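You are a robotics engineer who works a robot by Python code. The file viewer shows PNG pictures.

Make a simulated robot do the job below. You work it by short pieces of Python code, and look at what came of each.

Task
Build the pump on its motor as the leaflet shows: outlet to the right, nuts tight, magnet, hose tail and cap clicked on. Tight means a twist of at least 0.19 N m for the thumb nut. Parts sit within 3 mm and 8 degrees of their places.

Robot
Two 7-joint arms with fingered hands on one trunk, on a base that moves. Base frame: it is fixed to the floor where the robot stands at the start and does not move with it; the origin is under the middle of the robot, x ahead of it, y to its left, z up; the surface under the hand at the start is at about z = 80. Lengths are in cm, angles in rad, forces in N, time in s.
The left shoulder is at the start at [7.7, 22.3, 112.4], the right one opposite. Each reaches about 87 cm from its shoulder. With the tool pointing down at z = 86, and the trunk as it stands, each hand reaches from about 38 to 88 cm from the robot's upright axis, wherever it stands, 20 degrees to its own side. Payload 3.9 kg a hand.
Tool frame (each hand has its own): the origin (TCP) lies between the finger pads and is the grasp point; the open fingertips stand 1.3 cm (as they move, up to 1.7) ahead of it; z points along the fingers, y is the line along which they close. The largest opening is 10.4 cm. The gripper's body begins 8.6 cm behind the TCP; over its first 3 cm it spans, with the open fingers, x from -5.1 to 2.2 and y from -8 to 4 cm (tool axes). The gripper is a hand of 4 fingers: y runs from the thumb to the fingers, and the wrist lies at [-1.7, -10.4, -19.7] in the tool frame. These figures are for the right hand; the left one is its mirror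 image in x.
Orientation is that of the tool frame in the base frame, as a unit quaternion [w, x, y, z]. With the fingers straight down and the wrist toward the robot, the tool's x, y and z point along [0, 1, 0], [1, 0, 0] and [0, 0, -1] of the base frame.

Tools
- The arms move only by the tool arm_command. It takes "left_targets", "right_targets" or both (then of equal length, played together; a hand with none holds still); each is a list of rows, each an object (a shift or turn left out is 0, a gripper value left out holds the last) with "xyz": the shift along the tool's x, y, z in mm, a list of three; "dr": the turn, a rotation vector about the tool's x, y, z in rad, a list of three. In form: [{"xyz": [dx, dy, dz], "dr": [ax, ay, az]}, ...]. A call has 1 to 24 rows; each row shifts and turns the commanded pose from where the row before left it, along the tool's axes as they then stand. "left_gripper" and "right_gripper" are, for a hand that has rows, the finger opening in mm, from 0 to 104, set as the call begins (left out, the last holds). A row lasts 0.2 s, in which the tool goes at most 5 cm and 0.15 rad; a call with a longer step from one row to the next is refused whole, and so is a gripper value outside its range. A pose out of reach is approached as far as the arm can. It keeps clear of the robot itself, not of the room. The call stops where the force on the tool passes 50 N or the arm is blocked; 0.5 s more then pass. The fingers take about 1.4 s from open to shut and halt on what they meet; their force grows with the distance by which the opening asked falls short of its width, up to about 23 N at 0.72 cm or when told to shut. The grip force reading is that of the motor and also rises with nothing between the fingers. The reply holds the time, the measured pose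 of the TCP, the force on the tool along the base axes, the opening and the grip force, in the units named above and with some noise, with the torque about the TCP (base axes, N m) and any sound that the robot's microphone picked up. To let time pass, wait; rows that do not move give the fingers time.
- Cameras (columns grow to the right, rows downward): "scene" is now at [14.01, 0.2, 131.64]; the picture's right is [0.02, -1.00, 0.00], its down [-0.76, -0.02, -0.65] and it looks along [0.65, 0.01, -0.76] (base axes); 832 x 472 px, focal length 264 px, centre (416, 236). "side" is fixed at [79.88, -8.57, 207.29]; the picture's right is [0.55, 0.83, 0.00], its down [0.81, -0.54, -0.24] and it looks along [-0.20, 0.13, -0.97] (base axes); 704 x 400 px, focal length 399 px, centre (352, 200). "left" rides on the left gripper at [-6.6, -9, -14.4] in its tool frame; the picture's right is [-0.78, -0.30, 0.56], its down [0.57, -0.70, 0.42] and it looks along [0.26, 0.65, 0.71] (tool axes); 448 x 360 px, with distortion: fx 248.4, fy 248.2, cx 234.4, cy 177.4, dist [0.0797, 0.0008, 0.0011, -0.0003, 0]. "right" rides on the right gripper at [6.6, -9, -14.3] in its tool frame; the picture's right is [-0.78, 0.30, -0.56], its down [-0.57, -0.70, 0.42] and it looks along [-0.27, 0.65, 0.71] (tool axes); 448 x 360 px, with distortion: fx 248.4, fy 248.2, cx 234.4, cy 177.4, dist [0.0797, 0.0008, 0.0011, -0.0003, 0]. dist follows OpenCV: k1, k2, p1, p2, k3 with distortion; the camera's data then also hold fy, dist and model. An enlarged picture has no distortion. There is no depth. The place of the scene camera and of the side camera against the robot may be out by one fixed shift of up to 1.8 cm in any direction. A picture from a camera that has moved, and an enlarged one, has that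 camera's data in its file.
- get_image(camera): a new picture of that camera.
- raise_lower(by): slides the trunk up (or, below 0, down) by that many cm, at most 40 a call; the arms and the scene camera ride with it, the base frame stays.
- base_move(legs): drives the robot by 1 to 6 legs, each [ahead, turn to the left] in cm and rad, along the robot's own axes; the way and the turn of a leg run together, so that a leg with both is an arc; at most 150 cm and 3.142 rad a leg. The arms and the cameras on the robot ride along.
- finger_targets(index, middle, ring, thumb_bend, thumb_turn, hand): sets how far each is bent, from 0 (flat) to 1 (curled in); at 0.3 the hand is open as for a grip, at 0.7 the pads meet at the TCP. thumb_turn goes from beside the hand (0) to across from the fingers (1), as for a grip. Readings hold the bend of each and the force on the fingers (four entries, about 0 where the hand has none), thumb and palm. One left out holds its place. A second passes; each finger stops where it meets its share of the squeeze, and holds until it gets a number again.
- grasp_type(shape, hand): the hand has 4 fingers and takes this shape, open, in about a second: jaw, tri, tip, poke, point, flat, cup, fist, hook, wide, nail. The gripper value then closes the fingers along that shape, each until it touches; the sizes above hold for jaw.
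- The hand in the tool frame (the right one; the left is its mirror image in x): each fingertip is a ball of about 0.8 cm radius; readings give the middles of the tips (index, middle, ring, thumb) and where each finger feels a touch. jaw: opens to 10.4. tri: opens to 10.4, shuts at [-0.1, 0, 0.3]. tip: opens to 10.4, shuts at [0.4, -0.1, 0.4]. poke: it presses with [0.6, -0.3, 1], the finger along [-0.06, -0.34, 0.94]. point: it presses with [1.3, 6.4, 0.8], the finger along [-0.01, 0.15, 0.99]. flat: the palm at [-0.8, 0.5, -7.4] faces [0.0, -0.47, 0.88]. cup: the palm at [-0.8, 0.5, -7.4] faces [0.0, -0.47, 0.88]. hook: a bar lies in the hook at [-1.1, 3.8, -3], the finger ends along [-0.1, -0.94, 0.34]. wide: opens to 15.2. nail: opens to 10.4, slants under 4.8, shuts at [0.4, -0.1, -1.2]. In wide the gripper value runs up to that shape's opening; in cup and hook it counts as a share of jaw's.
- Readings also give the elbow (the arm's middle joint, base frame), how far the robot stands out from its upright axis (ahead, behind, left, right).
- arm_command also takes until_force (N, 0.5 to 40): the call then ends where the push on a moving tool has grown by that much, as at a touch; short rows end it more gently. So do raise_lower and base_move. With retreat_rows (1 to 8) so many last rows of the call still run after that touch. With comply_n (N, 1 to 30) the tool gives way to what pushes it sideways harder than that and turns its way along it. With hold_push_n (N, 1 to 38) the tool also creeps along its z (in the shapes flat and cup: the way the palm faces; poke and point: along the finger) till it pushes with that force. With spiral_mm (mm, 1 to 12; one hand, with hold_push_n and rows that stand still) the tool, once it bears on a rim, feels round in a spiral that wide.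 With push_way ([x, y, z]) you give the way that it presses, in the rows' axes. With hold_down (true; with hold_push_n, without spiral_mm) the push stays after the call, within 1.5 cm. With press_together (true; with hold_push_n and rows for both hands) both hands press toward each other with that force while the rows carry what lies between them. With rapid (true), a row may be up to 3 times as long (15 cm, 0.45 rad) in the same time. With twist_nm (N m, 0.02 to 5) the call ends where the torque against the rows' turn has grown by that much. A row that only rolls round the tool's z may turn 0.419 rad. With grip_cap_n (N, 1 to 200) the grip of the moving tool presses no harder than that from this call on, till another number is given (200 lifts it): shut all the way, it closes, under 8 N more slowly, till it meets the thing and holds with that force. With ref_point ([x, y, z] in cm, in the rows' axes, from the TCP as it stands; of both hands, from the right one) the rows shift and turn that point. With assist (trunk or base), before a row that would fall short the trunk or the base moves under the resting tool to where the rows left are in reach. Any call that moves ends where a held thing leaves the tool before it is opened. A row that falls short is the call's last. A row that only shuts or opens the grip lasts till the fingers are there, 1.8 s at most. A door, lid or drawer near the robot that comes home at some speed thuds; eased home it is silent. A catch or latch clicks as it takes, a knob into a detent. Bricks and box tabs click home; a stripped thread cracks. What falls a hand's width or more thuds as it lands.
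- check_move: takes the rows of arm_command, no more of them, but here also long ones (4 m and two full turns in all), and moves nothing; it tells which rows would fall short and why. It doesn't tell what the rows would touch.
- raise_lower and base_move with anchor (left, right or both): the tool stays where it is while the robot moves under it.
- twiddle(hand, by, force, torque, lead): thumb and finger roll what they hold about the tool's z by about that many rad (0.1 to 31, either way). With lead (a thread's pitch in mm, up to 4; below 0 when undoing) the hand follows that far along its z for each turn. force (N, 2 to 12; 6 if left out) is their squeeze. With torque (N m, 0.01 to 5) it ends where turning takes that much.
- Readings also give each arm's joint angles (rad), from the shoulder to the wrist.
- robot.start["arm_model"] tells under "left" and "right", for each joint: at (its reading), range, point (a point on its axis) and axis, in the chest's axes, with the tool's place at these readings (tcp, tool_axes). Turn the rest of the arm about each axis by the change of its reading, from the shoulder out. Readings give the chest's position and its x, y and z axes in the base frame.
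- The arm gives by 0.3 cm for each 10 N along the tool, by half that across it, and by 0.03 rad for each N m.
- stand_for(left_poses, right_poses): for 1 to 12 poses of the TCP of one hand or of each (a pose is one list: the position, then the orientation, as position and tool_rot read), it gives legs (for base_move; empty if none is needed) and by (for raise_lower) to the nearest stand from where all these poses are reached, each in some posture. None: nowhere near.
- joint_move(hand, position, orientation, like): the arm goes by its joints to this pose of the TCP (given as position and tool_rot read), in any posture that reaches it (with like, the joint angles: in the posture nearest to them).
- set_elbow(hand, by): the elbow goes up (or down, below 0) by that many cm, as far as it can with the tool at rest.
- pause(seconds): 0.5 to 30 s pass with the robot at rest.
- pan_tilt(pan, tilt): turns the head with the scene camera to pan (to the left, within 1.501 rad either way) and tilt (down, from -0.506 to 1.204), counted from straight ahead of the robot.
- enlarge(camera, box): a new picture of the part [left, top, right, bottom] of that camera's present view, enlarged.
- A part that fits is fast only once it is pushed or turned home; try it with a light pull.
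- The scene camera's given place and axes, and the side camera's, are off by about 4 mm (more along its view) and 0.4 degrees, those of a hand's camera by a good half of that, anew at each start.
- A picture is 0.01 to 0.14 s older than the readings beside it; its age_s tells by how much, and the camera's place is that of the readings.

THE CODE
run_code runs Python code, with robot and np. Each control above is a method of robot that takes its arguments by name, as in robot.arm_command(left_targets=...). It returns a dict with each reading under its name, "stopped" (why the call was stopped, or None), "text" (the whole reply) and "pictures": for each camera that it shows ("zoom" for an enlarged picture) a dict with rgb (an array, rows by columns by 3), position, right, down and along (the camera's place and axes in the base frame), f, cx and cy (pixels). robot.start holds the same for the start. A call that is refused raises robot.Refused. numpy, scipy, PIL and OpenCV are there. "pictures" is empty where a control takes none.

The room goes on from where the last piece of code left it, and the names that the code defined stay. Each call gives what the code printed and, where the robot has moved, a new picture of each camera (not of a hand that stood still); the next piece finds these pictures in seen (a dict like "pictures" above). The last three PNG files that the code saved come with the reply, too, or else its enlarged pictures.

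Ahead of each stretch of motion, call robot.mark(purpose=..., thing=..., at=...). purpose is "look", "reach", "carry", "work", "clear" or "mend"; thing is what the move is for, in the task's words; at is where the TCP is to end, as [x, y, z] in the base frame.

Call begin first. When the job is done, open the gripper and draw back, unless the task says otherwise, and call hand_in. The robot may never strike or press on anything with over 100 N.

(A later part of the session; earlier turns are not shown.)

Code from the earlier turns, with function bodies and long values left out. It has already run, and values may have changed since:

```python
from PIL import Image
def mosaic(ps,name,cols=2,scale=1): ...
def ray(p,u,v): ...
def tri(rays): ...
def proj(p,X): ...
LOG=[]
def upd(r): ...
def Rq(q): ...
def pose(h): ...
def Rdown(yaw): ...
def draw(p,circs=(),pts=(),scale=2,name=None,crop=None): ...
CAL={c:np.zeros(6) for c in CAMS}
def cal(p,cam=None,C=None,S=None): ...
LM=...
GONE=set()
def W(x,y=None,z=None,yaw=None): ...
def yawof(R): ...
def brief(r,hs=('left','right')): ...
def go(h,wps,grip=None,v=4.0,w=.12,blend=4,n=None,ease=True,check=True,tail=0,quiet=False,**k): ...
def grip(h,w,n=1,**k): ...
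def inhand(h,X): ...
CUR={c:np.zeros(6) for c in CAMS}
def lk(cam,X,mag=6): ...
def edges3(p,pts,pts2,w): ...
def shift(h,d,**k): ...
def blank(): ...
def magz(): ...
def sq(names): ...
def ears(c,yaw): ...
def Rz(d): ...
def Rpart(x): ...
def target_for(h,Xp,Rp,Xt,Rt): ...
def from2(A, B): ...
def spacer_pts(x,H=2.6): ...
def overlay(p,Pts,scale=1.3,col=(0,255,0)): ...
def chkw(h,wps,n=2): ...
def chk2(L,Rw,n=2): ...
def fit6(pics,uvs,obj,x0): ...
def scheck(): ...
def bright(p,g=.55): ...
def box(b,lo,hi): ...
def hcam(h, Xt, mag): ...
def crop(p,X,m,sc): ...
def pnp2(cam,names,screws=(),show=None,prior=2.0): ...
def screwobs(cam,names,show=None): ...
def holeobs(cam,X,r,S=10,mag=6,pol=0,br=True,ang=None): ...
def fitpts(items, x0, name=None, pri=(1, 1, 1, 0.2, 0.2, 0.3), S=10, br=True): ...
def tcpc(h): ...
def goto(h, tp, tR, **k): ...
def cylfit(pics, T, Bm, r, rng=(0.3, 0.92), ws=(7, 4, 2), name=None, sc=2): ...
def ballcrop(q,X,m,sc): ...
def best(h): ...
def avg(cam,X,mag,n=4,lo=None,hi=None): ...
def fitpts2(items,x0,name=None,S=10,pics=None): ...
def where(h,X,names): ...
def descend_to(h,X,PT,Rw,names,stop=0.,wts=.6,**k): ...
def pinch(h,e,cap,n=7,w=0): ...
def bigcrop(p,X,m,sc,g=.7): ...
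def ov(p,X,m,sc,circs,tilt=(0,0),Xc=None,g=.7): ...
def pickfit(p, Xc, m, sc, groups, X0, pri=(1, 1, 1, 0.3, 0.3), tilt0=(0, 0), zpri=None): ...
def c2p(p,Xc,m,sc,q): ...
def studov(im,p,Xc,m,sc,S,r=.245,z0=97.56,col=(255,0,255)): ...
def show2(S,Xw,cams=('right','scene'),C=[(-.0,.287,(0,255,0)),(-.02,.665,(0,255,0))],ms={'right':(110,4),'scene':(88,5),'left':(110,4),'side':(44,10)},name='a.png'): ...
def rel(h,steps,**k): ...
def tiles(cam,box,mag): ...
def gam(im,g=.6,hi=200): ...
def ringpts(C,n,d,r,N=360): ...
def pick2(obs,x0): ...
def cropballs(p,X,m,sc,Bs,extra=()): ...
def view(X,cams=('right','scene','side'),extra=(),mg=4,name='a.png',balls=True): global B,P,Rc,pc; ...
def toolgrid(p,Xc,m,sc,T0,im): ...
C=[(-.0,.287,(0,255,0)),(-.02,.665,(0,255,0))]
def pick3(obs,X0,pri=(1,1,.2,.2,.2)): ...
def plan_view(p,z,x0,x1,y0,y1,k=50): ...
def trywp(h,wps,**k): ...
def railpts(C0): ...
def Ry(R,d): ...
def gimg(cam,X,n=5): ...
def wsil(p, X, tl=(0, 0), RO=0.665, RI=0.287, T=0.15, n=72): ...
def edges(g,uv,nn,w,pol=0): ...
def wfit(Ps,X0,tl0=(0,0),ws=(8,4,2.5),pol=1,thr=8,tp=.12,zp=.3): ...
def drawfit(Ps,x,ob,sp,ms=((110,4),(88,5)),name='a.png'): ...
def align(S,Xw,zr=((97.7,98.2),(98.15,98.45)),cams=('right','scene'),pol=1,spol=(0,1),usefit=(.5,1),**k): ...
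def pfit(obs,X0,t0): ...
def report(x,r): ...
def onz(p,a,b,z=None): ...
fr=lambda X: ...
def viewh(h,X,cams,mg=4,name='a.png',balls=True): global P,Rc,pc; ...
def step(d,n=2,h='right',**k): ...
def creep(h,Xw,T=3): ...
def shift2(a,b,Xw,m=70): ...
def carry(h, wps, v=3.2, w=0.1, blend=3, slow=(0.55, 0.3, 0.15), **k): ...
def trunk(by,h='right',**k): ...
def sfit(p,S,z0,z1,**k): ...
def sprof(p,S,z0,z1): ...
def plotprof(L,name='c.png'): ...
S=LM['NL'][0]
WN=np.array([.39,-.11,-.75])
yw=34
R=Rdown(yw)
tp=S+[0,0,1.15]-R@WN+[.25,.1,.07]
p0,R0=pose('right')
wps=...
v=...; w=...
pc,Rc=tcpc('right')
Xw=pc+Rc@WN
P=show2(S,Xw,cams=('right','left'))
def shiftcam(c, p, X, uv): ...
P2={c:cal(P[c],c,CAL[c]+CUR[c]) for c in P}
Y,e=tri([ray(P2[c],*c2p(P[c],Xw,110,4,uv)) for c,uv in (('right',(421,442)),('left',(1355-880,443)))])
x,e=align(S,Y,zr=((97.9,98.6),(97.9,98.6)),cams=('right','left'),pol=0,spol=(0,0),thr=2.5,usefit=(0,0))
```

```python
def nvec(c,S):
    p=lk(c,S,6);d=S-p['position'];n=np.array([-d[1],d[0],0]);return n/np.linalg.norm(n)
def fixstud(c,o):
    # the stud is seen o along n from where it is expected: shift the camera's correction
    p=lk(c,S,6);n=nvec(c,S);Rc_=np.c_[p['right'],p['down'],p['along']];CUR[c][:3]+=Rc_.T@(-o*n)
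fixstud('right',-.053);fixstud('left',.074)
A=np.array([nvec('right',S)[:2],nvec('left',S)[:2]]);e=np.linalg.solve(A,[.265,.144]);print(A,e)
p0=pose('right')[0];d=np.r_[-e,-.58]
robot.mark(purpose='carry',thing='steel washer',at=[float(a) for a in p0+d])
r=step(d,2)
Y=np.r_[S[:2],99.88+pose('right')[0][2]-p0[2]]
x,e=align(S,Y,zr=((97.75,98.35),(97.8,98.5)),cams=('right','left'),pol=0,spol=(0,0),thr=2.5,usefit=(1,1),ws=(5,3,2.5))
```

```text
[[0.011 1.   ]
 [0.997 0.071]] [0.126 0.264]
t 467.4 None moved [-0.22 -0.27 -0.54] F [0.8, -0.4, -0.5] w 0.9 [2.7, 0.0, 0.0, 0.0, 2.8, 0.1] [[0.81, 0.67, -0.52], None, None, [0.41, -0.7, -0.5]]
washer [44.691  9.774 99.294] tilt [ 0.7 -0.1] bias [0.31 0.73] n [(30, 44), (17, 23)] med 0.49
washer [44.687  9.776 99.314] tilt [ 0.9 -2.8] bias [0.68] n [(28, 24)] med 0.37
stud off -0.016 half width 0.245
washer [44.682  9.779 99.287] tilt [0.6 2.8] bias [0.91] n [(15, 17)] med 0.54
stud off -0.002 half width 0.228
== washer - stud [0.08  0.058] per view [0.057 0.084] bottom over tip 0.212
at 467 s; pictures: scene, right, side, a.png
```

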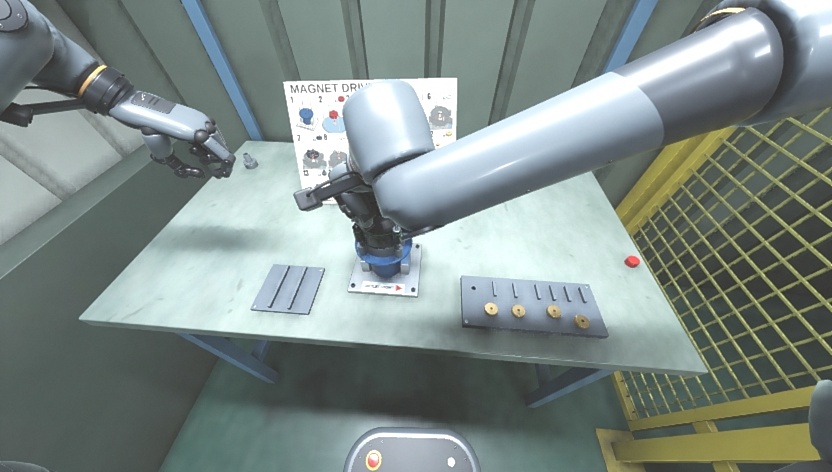

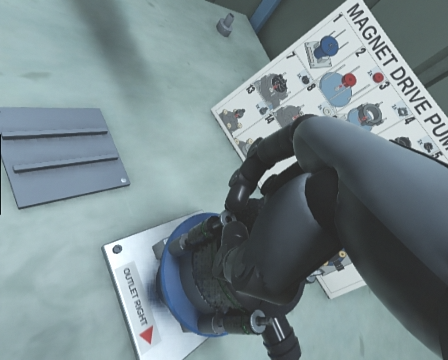

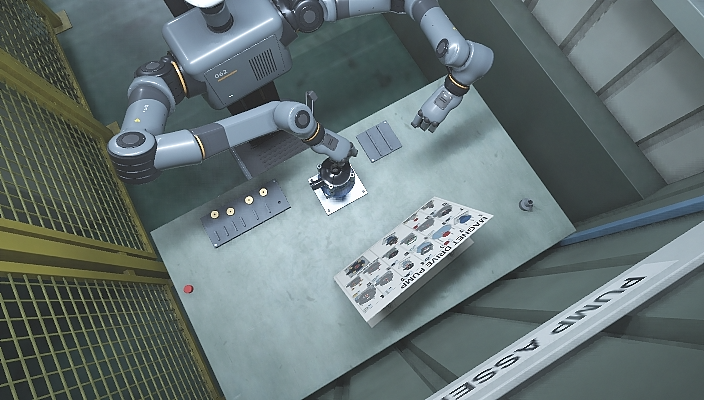

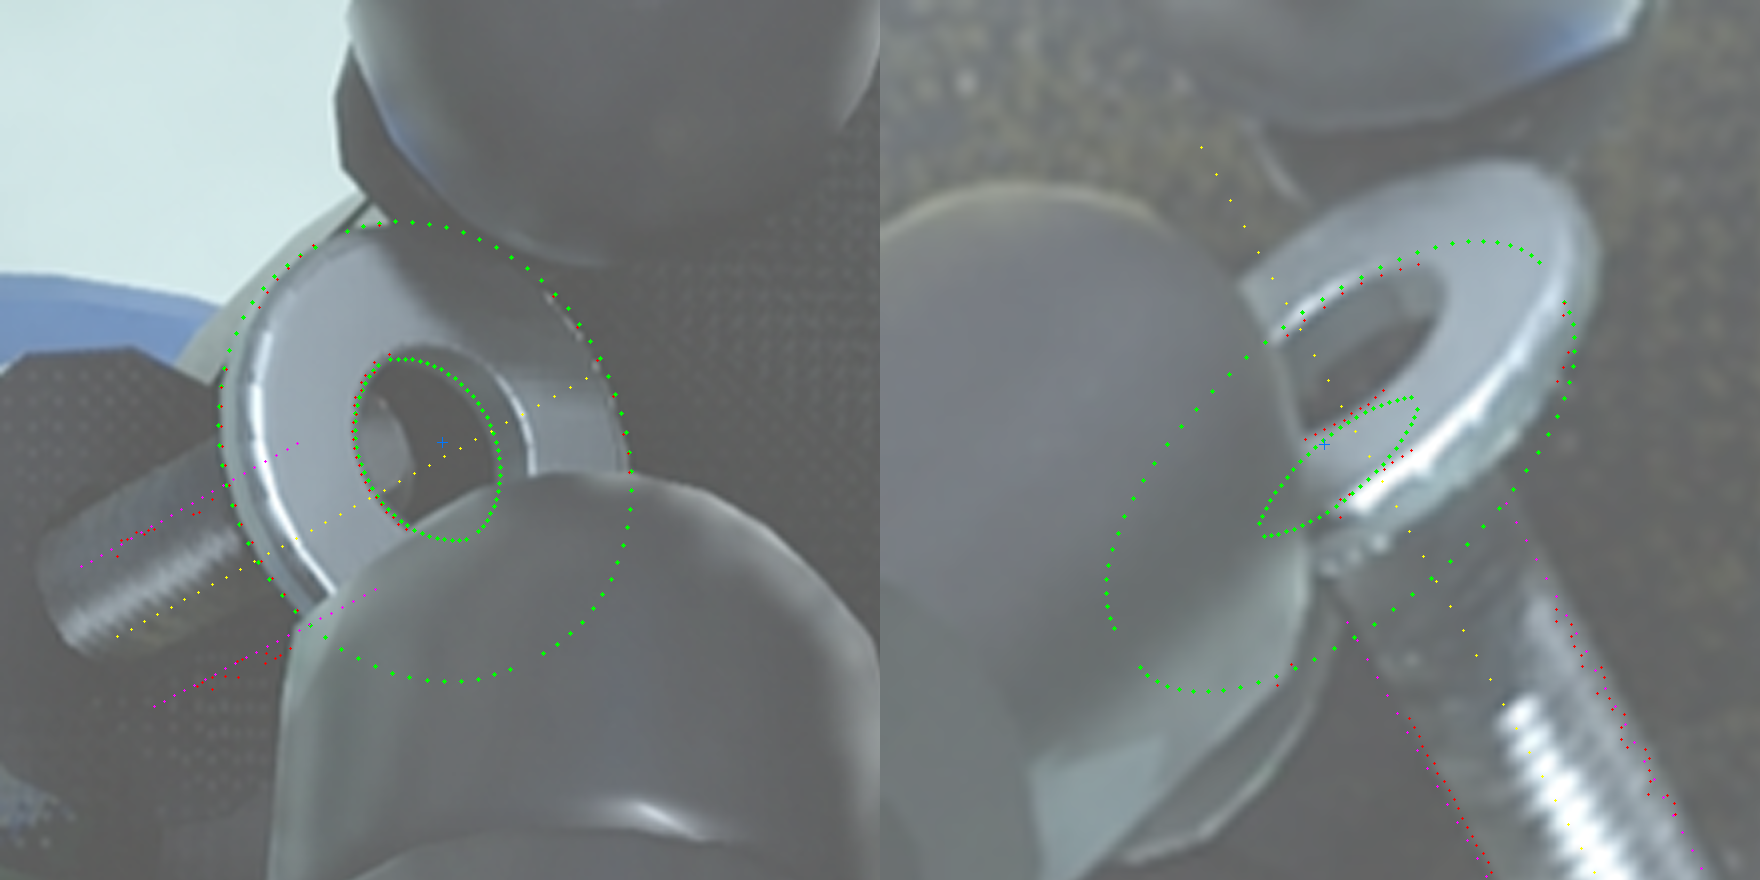

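```python
Xw=np.array([44.6,9.73,99.4]);Xc=np.array([44.6,9.73,98.8])
def cont(p,lo,hi,g=.6):
    q=dict(p);q['rgb']=(255*np.clip((p['raw']-lo)/(hi-lo),0,1)**g).astype(np.uint8);return q
G={c:gimg(c,Xc,8) for c in('right','left')}
for c in G:
    uv=proj(G[c],Xc)[0].astype(int);sub=G[c]['raw'][uv[1]-60:uv[1]+60,uv[0]-60:uv[0]+60].mean(2);print(c,np.percentile(sub,[1,25,50,75,99]))
MS={'right':(110,4),'left':(88,5)}
def showm(G,Xw,Xc,circ,lo={'right':20,'left':20},hi={'right':75,'left':90},S_=None):
    S_=S if S_ is None else S_
    mosaic([studov(ov(cont(G[c],lo[c],hi[c]),Xw,*MS[c],circ,Xc=Xc,g=1),G[c],Xc,*MS[c],S_) for c in G],'a.png',len(G))
showm(G,Xw,Xc,C)
```

```text
right [ 38.     44.     51.167  78.125 159.46 ]
left [ 42.792  46.583  52.958  61.75  184.882]
at 467 s; pictures: a.png
```

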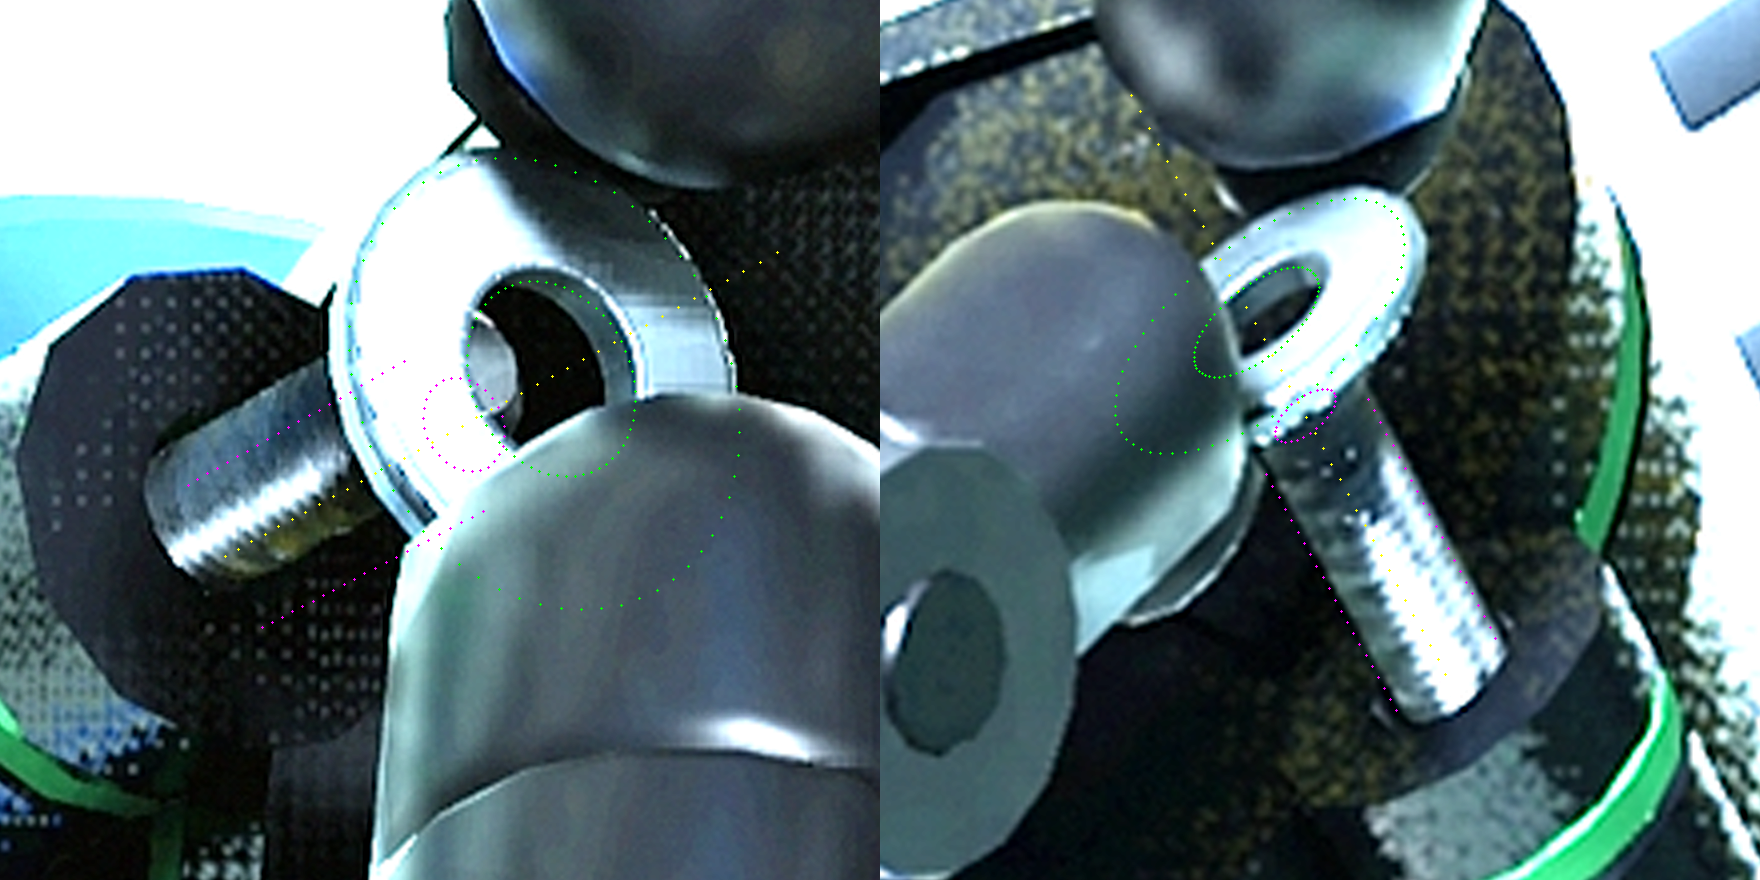

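```python
fixstud('right',.135)
p0=pose('right')[0];d=np.array([.04,.10,-.15])
robot.mark(purpose='carry',thing='steel washer',at=[float(a) for a in p0+d])
r=step(d,1)
Xw=np.array([44.604,9.734,99.27])
G={c:gimg(c,Xc,8) for c in('right','left')}
showm(G,Xw,Xc,C,hi={'right':100,'left':110})
```

```text
t 468.0 None moved [ 0.07  0.05 -0.24] F [-0.4, -0.5, -0.5] w 0.9 [2.8, 0.1, 0.0, 0.1, 2.8, 0.0] [[0.79, 0.62, -0.44], None, None, [0.4, -0.72, -0.44]]
at 468 s; pictures: scene, side, a.png
```

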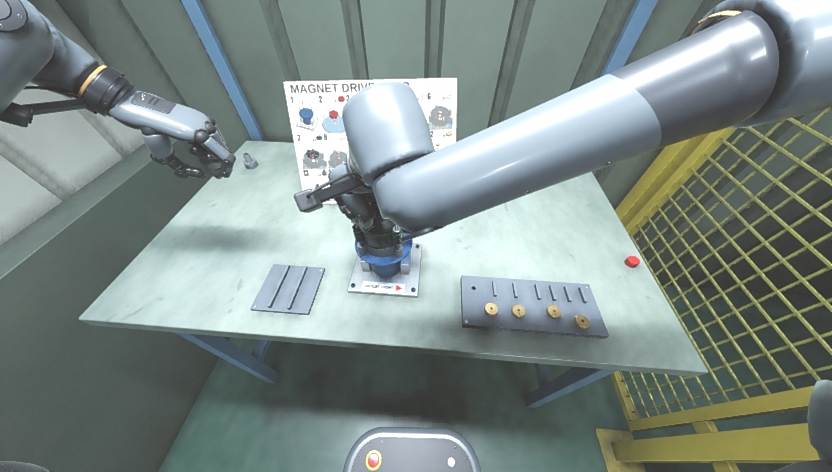

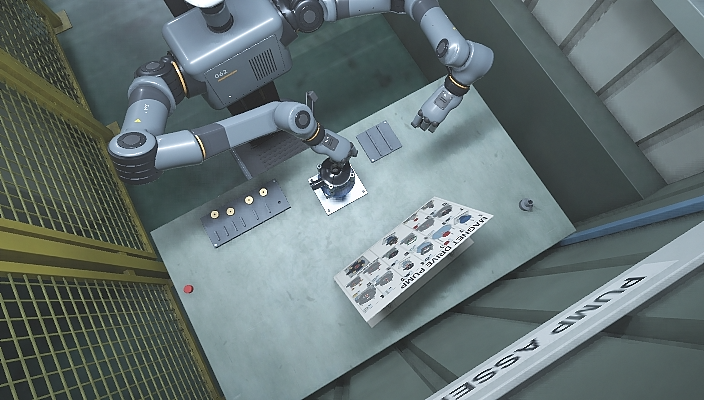

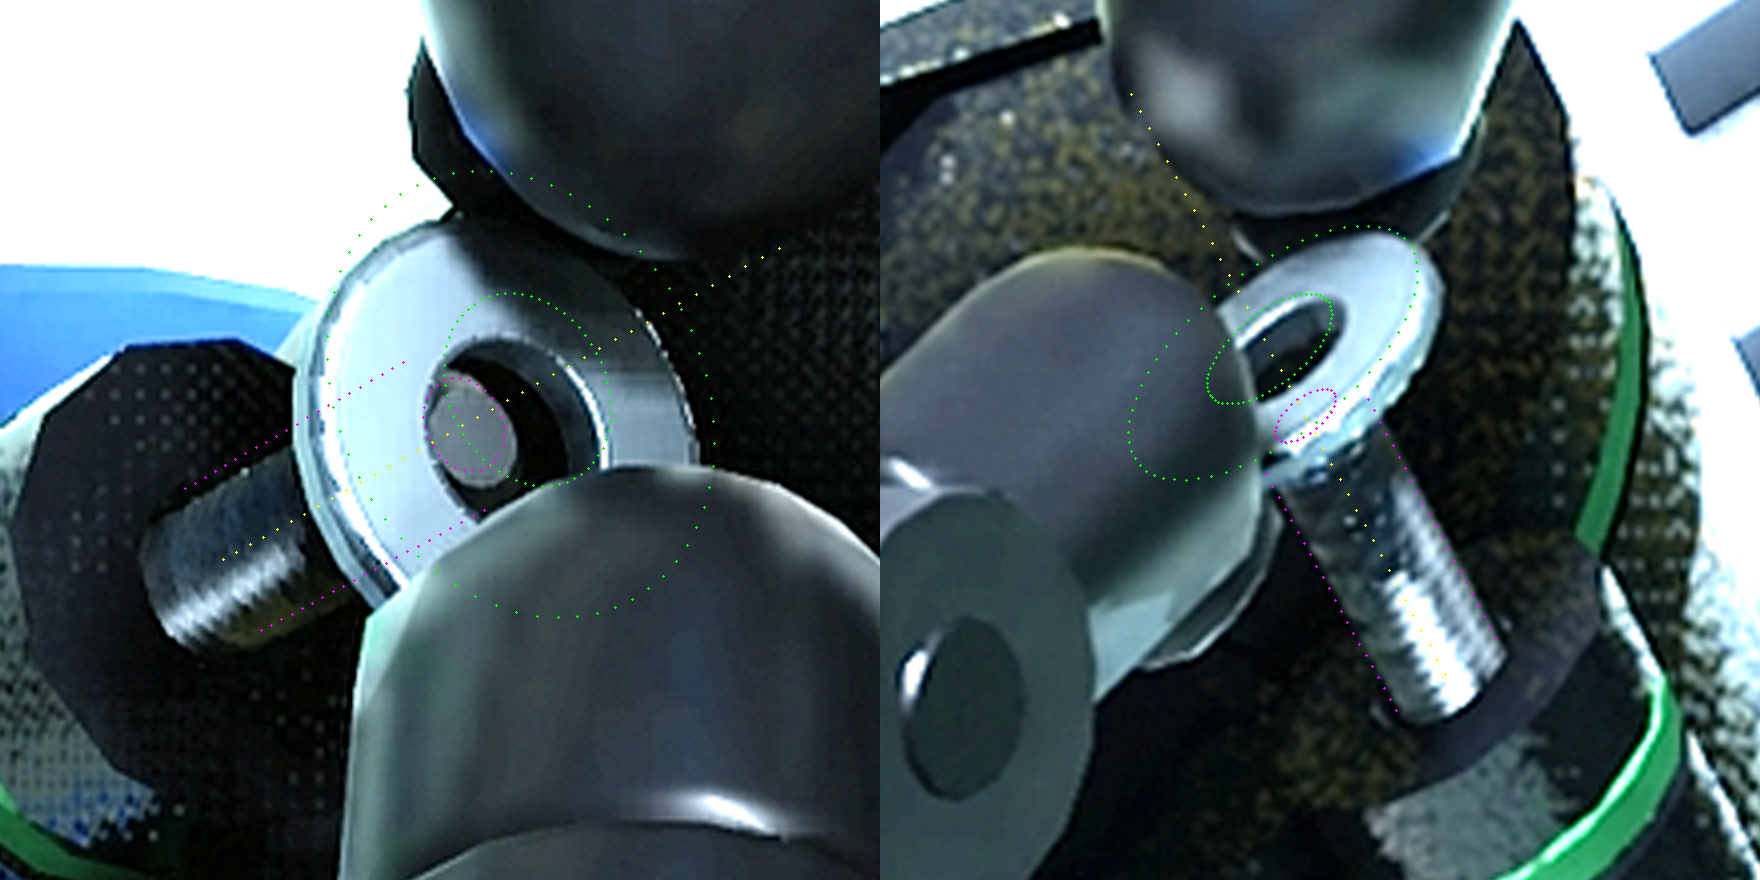

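```python
p0=pose('right')[0]
robot.mark(purpose='carry',thing='steel washer',at=[float(p0[0]),float(p0[1]),float(p0[2]-.7)])
r=trunk(-.35)
Xw=np.array([44.604,9.734,98.85])
G={c:gimg(c,Xc,6) for c in('right','left')}
showm(G,Xw,Xc,C,hi={'right':100,'left':110})
```

```text
t 468.8 None moved [ 0.04 -0.1  -0.27] F [-0.3, -0.6, 0.0] w 0.82 [2.0, 0.0, 0.0, 0.0, 1.9, 0.0] [[0.45, 0.57, -0.52], None, None, [0.25, -0.58, -0.53]] [0.05, 0.02, 111.51]
at 469 s; pictures: scene, right, left, side, a.png
```

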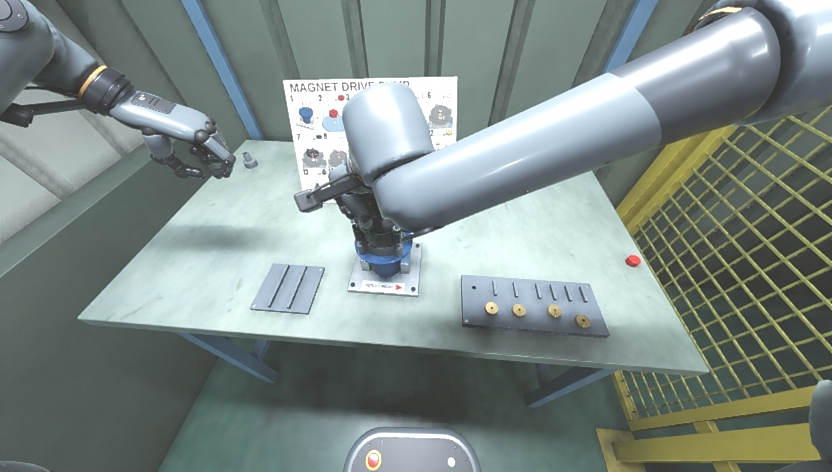

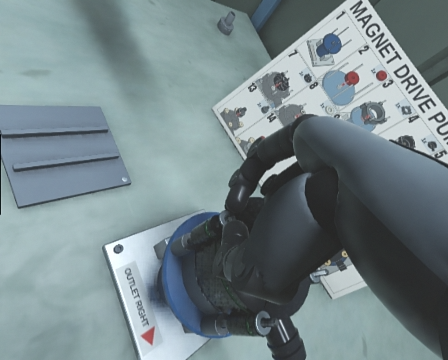

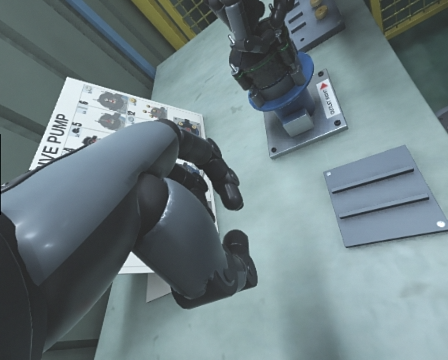

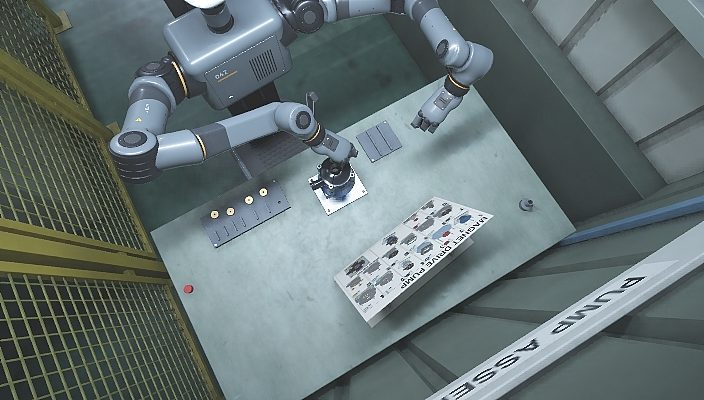

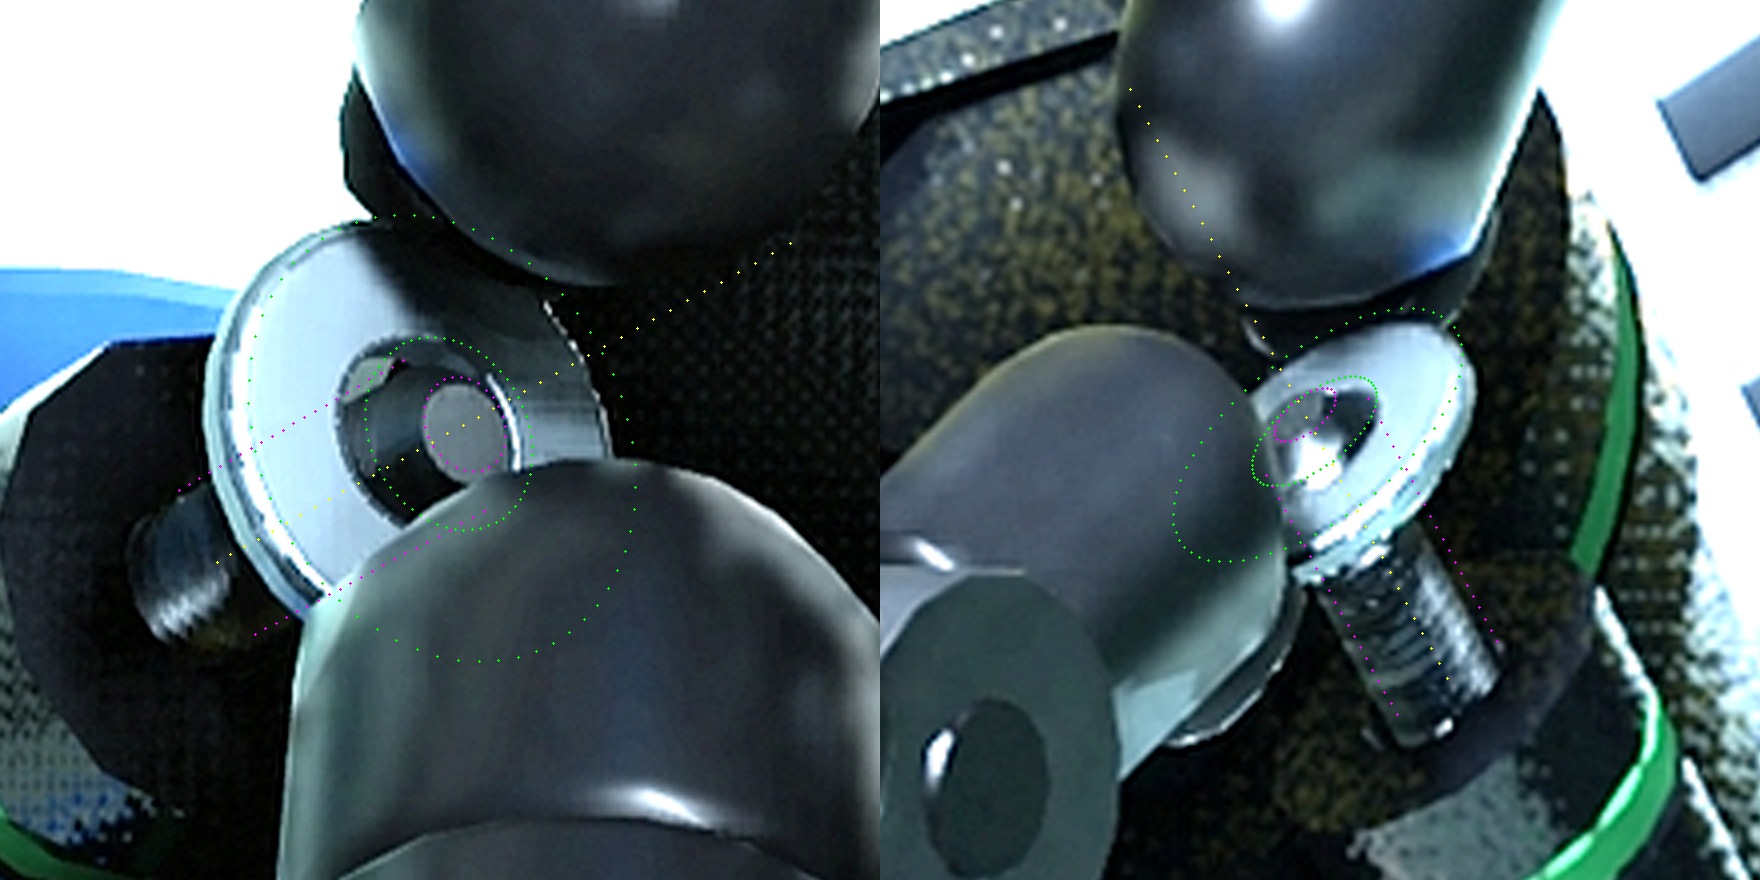

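```python
r=trunk(-.35)
p0=pose('right')[0]
robot.mark(purpose='clear',thing='steel washer',at=[float(a) for a in p0])
r=grip('right',15,2)
Xw=np.array([44.604,9.734,97.68])
G={c:gimg(c,Xc,6) for c in('right','left')}
showm(G,Xw,Xc,C,hi={'right':100,'left':110})
```

```text
t 469.9 the held thing left the tool; the commanded pose is now the measured one moved [-0.04  0.12 -0.17] F [-0.7, 1.1, 1.1] w 0.48 [0.0, 0.0, 0.0, 0.1, 0.0, 0.1] None [-0.08, 0.09, 110.91]
t 471.1 stopped None ["right joints allow a turn about the tool's z of: [2.094, -3.84]"] chest [-0.07, 0.1, 110.91]
right [45.05  9.42 98.02] yaw 34.46 z-ax [0. 0.] F [0.0, 0.7, 0.6] M [-0.03, -0.03, 0.0] w 1.5 gf 0.2 [0.1, 0.0, 0.0, 0.1, 0.0, 0.0]
   tips [[0.93, 1.49, -1.19], [-1.17, -0.4, -4.6], [-2.99, -0.65, -5.37], [0.02, -1.64, -1.31]] bend [0.73, 0.93, 0.95, 0.5, 1.0] q [2.03, 0.88, -1.73, 2.27, 1.18, -0.89, 1.44] [('right_mean force', [0.01, 0.33, 0.96])]
at 471 s; pictures: scene, right, left, side, a.png
```

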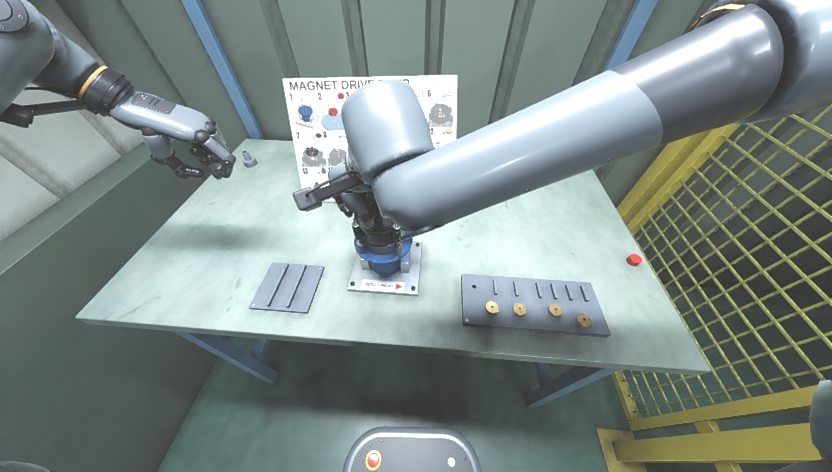

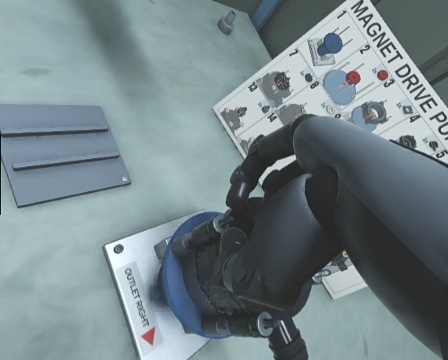

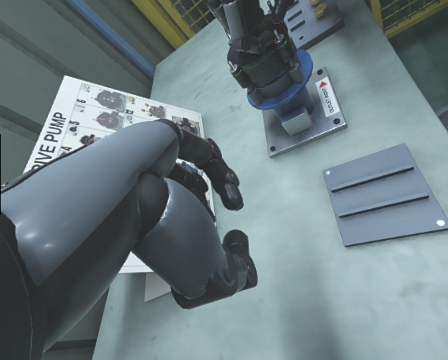

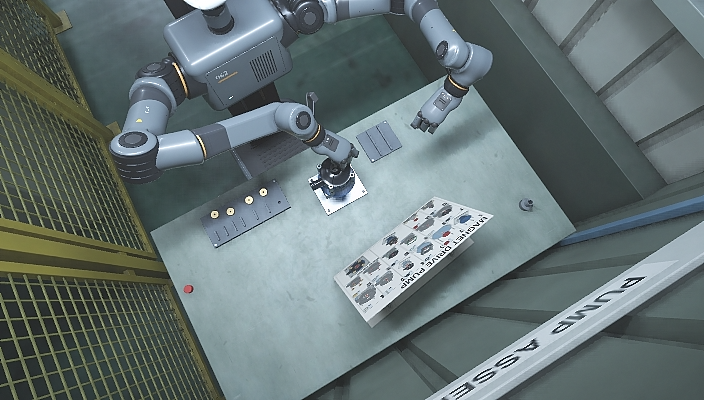

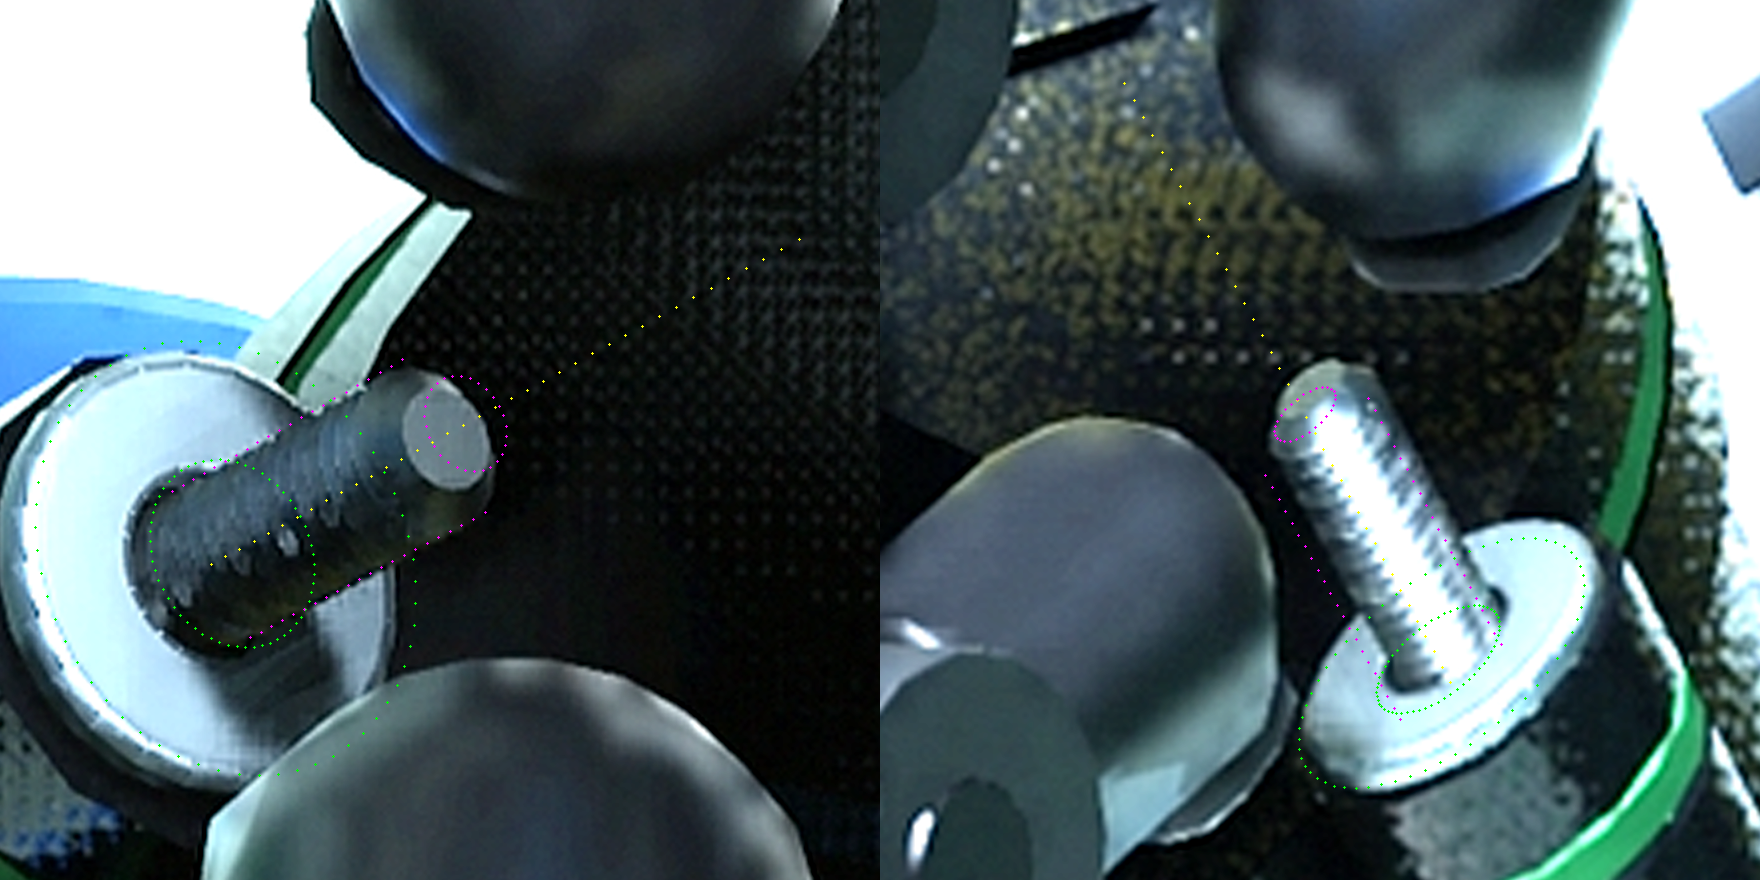

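```python
print({k:(v[0].round(2).tolist(),v[1],v[2]) for k,v in LM.items() if k not in GONE})
for L in LOG:
    if 'right_position' in L:
        q=np.array(L['right_position'])
        if 452.5<L['clock']<461 or (q[2]<86 and np.linalg.norm(q[:2]-[36,-32])<2.5 and L['clock']>380):
            print(L['clock'],q,'yaw %.1f'%yawof(Rq(L['right_tool_rot'])),L.get('right_grip_width'),L.get('right_finger forces'),L.get('right_fingertips'),L.get('right_touch'))
X=np.array([36.5,-23,83.29]);p=avg('scene',X,5,4,lo=0,hi=230)
im=draw(p,[(LM[n][0],1.17,(0,255,0)) for n in('n1','n2','n3','n4')],scale=2);Image.fromarray(im).save('a.png')
```

```text
{'n1': ([36.98, -15.12, 83.29], 0.28, 0), 'n2': ([36.68, -20.27, 83.29], 0.28, 0), 'n3': ([36.67, -27.05, 83.29], 0.28, 0), 'n4': ([34.78, -31.68, 83.3], 0.28, 0), 'NL': ([44.6, 9.73, 98.93], 0.14, 0), 'NR': ([44.17, 2.83, 98.93], 0.14, 0), 'FL': ([51.51, 9.3, 98.94], 0.14, 0), 'FR': ([51.07, 2.39, 98.95], 0.14, 0), 'gs1': ([46.57, 21.12, 80.68], 0.33, -1), 'gs2': ([37.7, 32.02, 80.85], 0.33, -1), 'tail': ([86.64, 53.58, 84.43], 0.72, 0), 'spig': ([47.91, 6.07, 100.79], 1.09, 0)}
389.3 [ 38.03 -30.78  84.18] yaw 117.8 2.7 [0.1, 0.1, 0.1, 0.1, 0.0, 0.0] [[0.89, 1.96, 0.41], [-1.1, -0.25, -4.57], [-3.07, -0.67, -5.36], [-0.04, -2.26, 0.34]] None
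390.2 [ 38.05 -30.96  83.18] yaw 117.8 2.7 [0.0, 0.0, 0.0, 0.0, 0.1, 0.1] [[0.89, 1.96, 0.41], [-1.1, -0.25, -4.57], [-3.07, -0.67, -5.36], [-0.04, -2.26, 0.34]] None
391.7 [ 38.05 -30.96  83.19] yaw 117.8 2.28 [5.0, 0.0, 0.1, 0.0, 5.0, 0.0] [[0.87, 1.82, 0.48], [-1.11, -0.32, -5.3], [-2.95, -0.6, -6.22], [-0.09, -1.72, 0.17]] [[0.59, 1.27, 0.26], None, None, [0.21, -1.17, 0.32]]
393.3 [ 35.1  -31.5   83.14] yaw 117.8 2.28 [5.0, 0.0, 0.0, 0.1, 5.0, 0.1] [[0.87, 1.82, 0.48], [-1.1, -0.33, -5.68], [-3.02, -0.43, -6.45], [-0.09, -1.72, 0.17]] [[0.66, 1.32, 0.33], None, None, [0.22, -1.04, 0.38]]
454.6 [ 44.68   3.2  100.86] yaw 123.8 1.24 [0.1, 0.0, 0.0, 0.0, 0.0, 0.0] [[0.76, 1.28, -1.17], [-1.05, -0.39, -4.61], [-3.05, -0.68, -5.47], [0.07, -1.56, -1.34]] None
457.6 [ 40.62 -34.04  82.75] yaw 164.0 1.24 [0.1, 0.0, 0.0, 0.0, 0.1, 0.1] [[0.76, 1.28, -1.17], [-1.05, -0.39, -4.61], [-3.05, -0.68, -5.47], [0.07, -1.56, -1.34]] None
458.7 [ 40.9  -34.11  81.94] yaw 164.0 1.31 [0.1, 0.1, 0.0, 0.1, 2.8, 0.0] [[0.76, 1.28, -1.17], [-1.05, -0.39, -4.61], [-3.05, -0.68, -5.47], [0.15, -1.51, -1.31]] [None, None, None, [0.54, -0.96, -0.43]]
459.2 [ 40.88 -34.09  81.93] yaw 164.2 1.31 [0.7, 0.0, 0.0, 0.0, 2.3, 0.1] [[0.76, 1.28, -1.17], [-1.05, -0.39, -4.61], [-3.05, -0.68, -5.47], [0.15, -1.51, -1.31]] [[0.8, 1.42, -0.43], None, None, [0.67, -0.94, -0.4]]
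460.2 [ 40.89 -34.04  81.97] yaw 164.0 1.0 [4.1, 0.1, 0.0, 0.1, 4.3, 0.0] [[0.82, 1.11, -1.21], [-1.1, -0.39, -5.18], [-3.04, -0.75, -6.06], [-0.05, -1.21, -1.32]] [[0.79, 0.84, -0.5], None, None, [0.4, -0.7, -0.5]]
at 471 s; pictures: a.png
```

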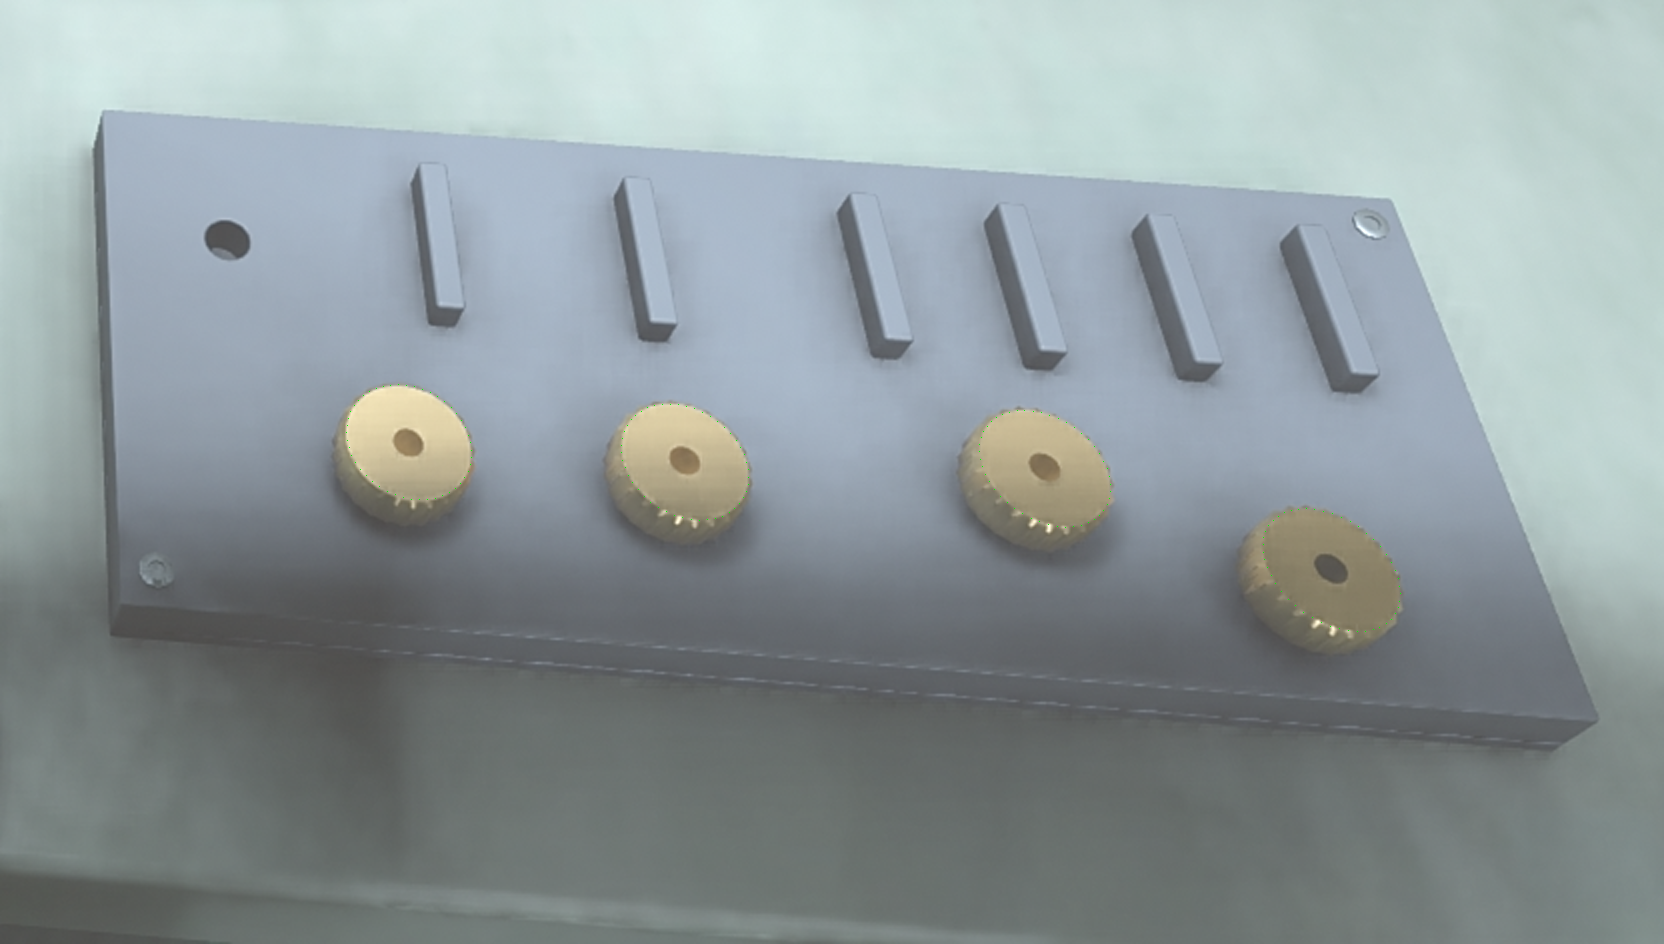

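```python
PN=np.array([.36,-.1,-.21]);OFF=np.array([.25,.12,.07])
p0,R0=pose('right')
mid=np.array([41.,-8.,103.])
robot.mark(purpose='clear',thing='steel washer',at=[float(a) for a in mid])
r=go('right',[W(p0+[0,0,6.5],Rdown(36)),W(np.array([43.,1.,105.]),Rdown(60)),W(mid,Rdown(80))],v=4,w=.13,blend=3)
R=Rdown(118);tp=LM['n1'][0]-R@PN+OFF
robot.mark(purpose='reach',thing='thumb nut',at=[float(a) for a in tp])
r=upd(robot.grasp_type(shape='tip',hand='right'));brief(r,['right'])
r=go('right',[W(tp+[0,0,8],R),W(tp+[0,0,1.9],R)],grip=30,v=3.5,w=.13,blend=3)
CUR['right'][:]=0
pnp2('right',['n1','n2','n3','n4'])
a_,b_=where('right',LM['n1'][0],['n1','n2','n3','n4'])
viewh('right',LM['n1'][0],('right','scene'))
```

```text
t 473.4 stopped None ["right joints allow a turn about the tool's z of: [0.175, -3.142]"] chest [-0.05, 0.11, 110.91]
right [ 40.9   -7.96 102.81] yaw 79.79 z-ax [ 0.006 -0.001] F [0.5, 0.2, 0.3] M [0.01, 0.04, 0.0] w 1.51 gf 0.1 [0.1, 0.0, 0.0, 0.1, 0.1, 0.1]
   tips [[0.93, 1.49, -1.19], [-1.17, -0.4, -4.6], [-2.99, -0.65, -5.37], [0.02, -1.64, -1.31]] bend [0.73, 0.93, 0.95, 0.5, 1.0] q [1.86, 1.59, -1.44, 2.4, 2.22, -0.87, -0.3] []
t 474.3 stopped None [] chest [-0.07, 0.08, 110.91]
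right [ 40.98  -7.96 102.89] yaw 79.67 z-ax [ 0.004 -0.   ] F [0.1, -0.1, 0.8] M [-0.01, -0.01, -0.01] w 9.27 gf 0.0 [0.0, 0.1, 0.0, 0.1, 0.0, 0.1]
   tips [[1.2, 5.75, 0.38], [-1.17, -0.4, -4.6], [-2.99, -0.65, -5.37], [-0.05, -5.82, 0.09]] bend [0.32, 0.93, 0.95, 0.34, 0.98] q [1.86, 1.59, -1.44, 2.4, 2.22, -0.87, -0.3] []
t 476.7 stopped None ["right joints allow a turn about the tool's z of: [0.524, -2.618]"] chest [-0.05, 0.09, 110.86]
right [ 37.6  -14.91  85.16] yaw 118.02 z-ax [-0.005 -0.003] F [-0.3, -0.3, -0.7] M [0.01, -0.02, -0.01] w 3.06 gf 0.0 [0.0, 0.1, 0.0, 0.0, 0.1, 0.1]
   tips [[0.88, 2.23, 0.4], [-1.09, -0.48, -4.66], [-2.99, -0.65, -5.37], [0.01, -2.42, 0.34]] bend [0.59, 0.93, 0.95, 0.58, 1.0] q [1.46, 1.5, -1.57, 2.3, 2.27, -0.98, -1.29] []
pnp ['n1', 'n2'] d [-0.064 -0.049  0.102] [-1.9  1.2  6.2] res sig 2.7
pnp ['n1', 'n2'] d [-0.063 -0.049  0.102] [-1.9  1.2  6.2] res sig 2.7
in tool: cam [0.437 0.017 1.77 ] read [0.633 0.103 1.879]
at 477 s; pictures: scene, right, side, a.png
```

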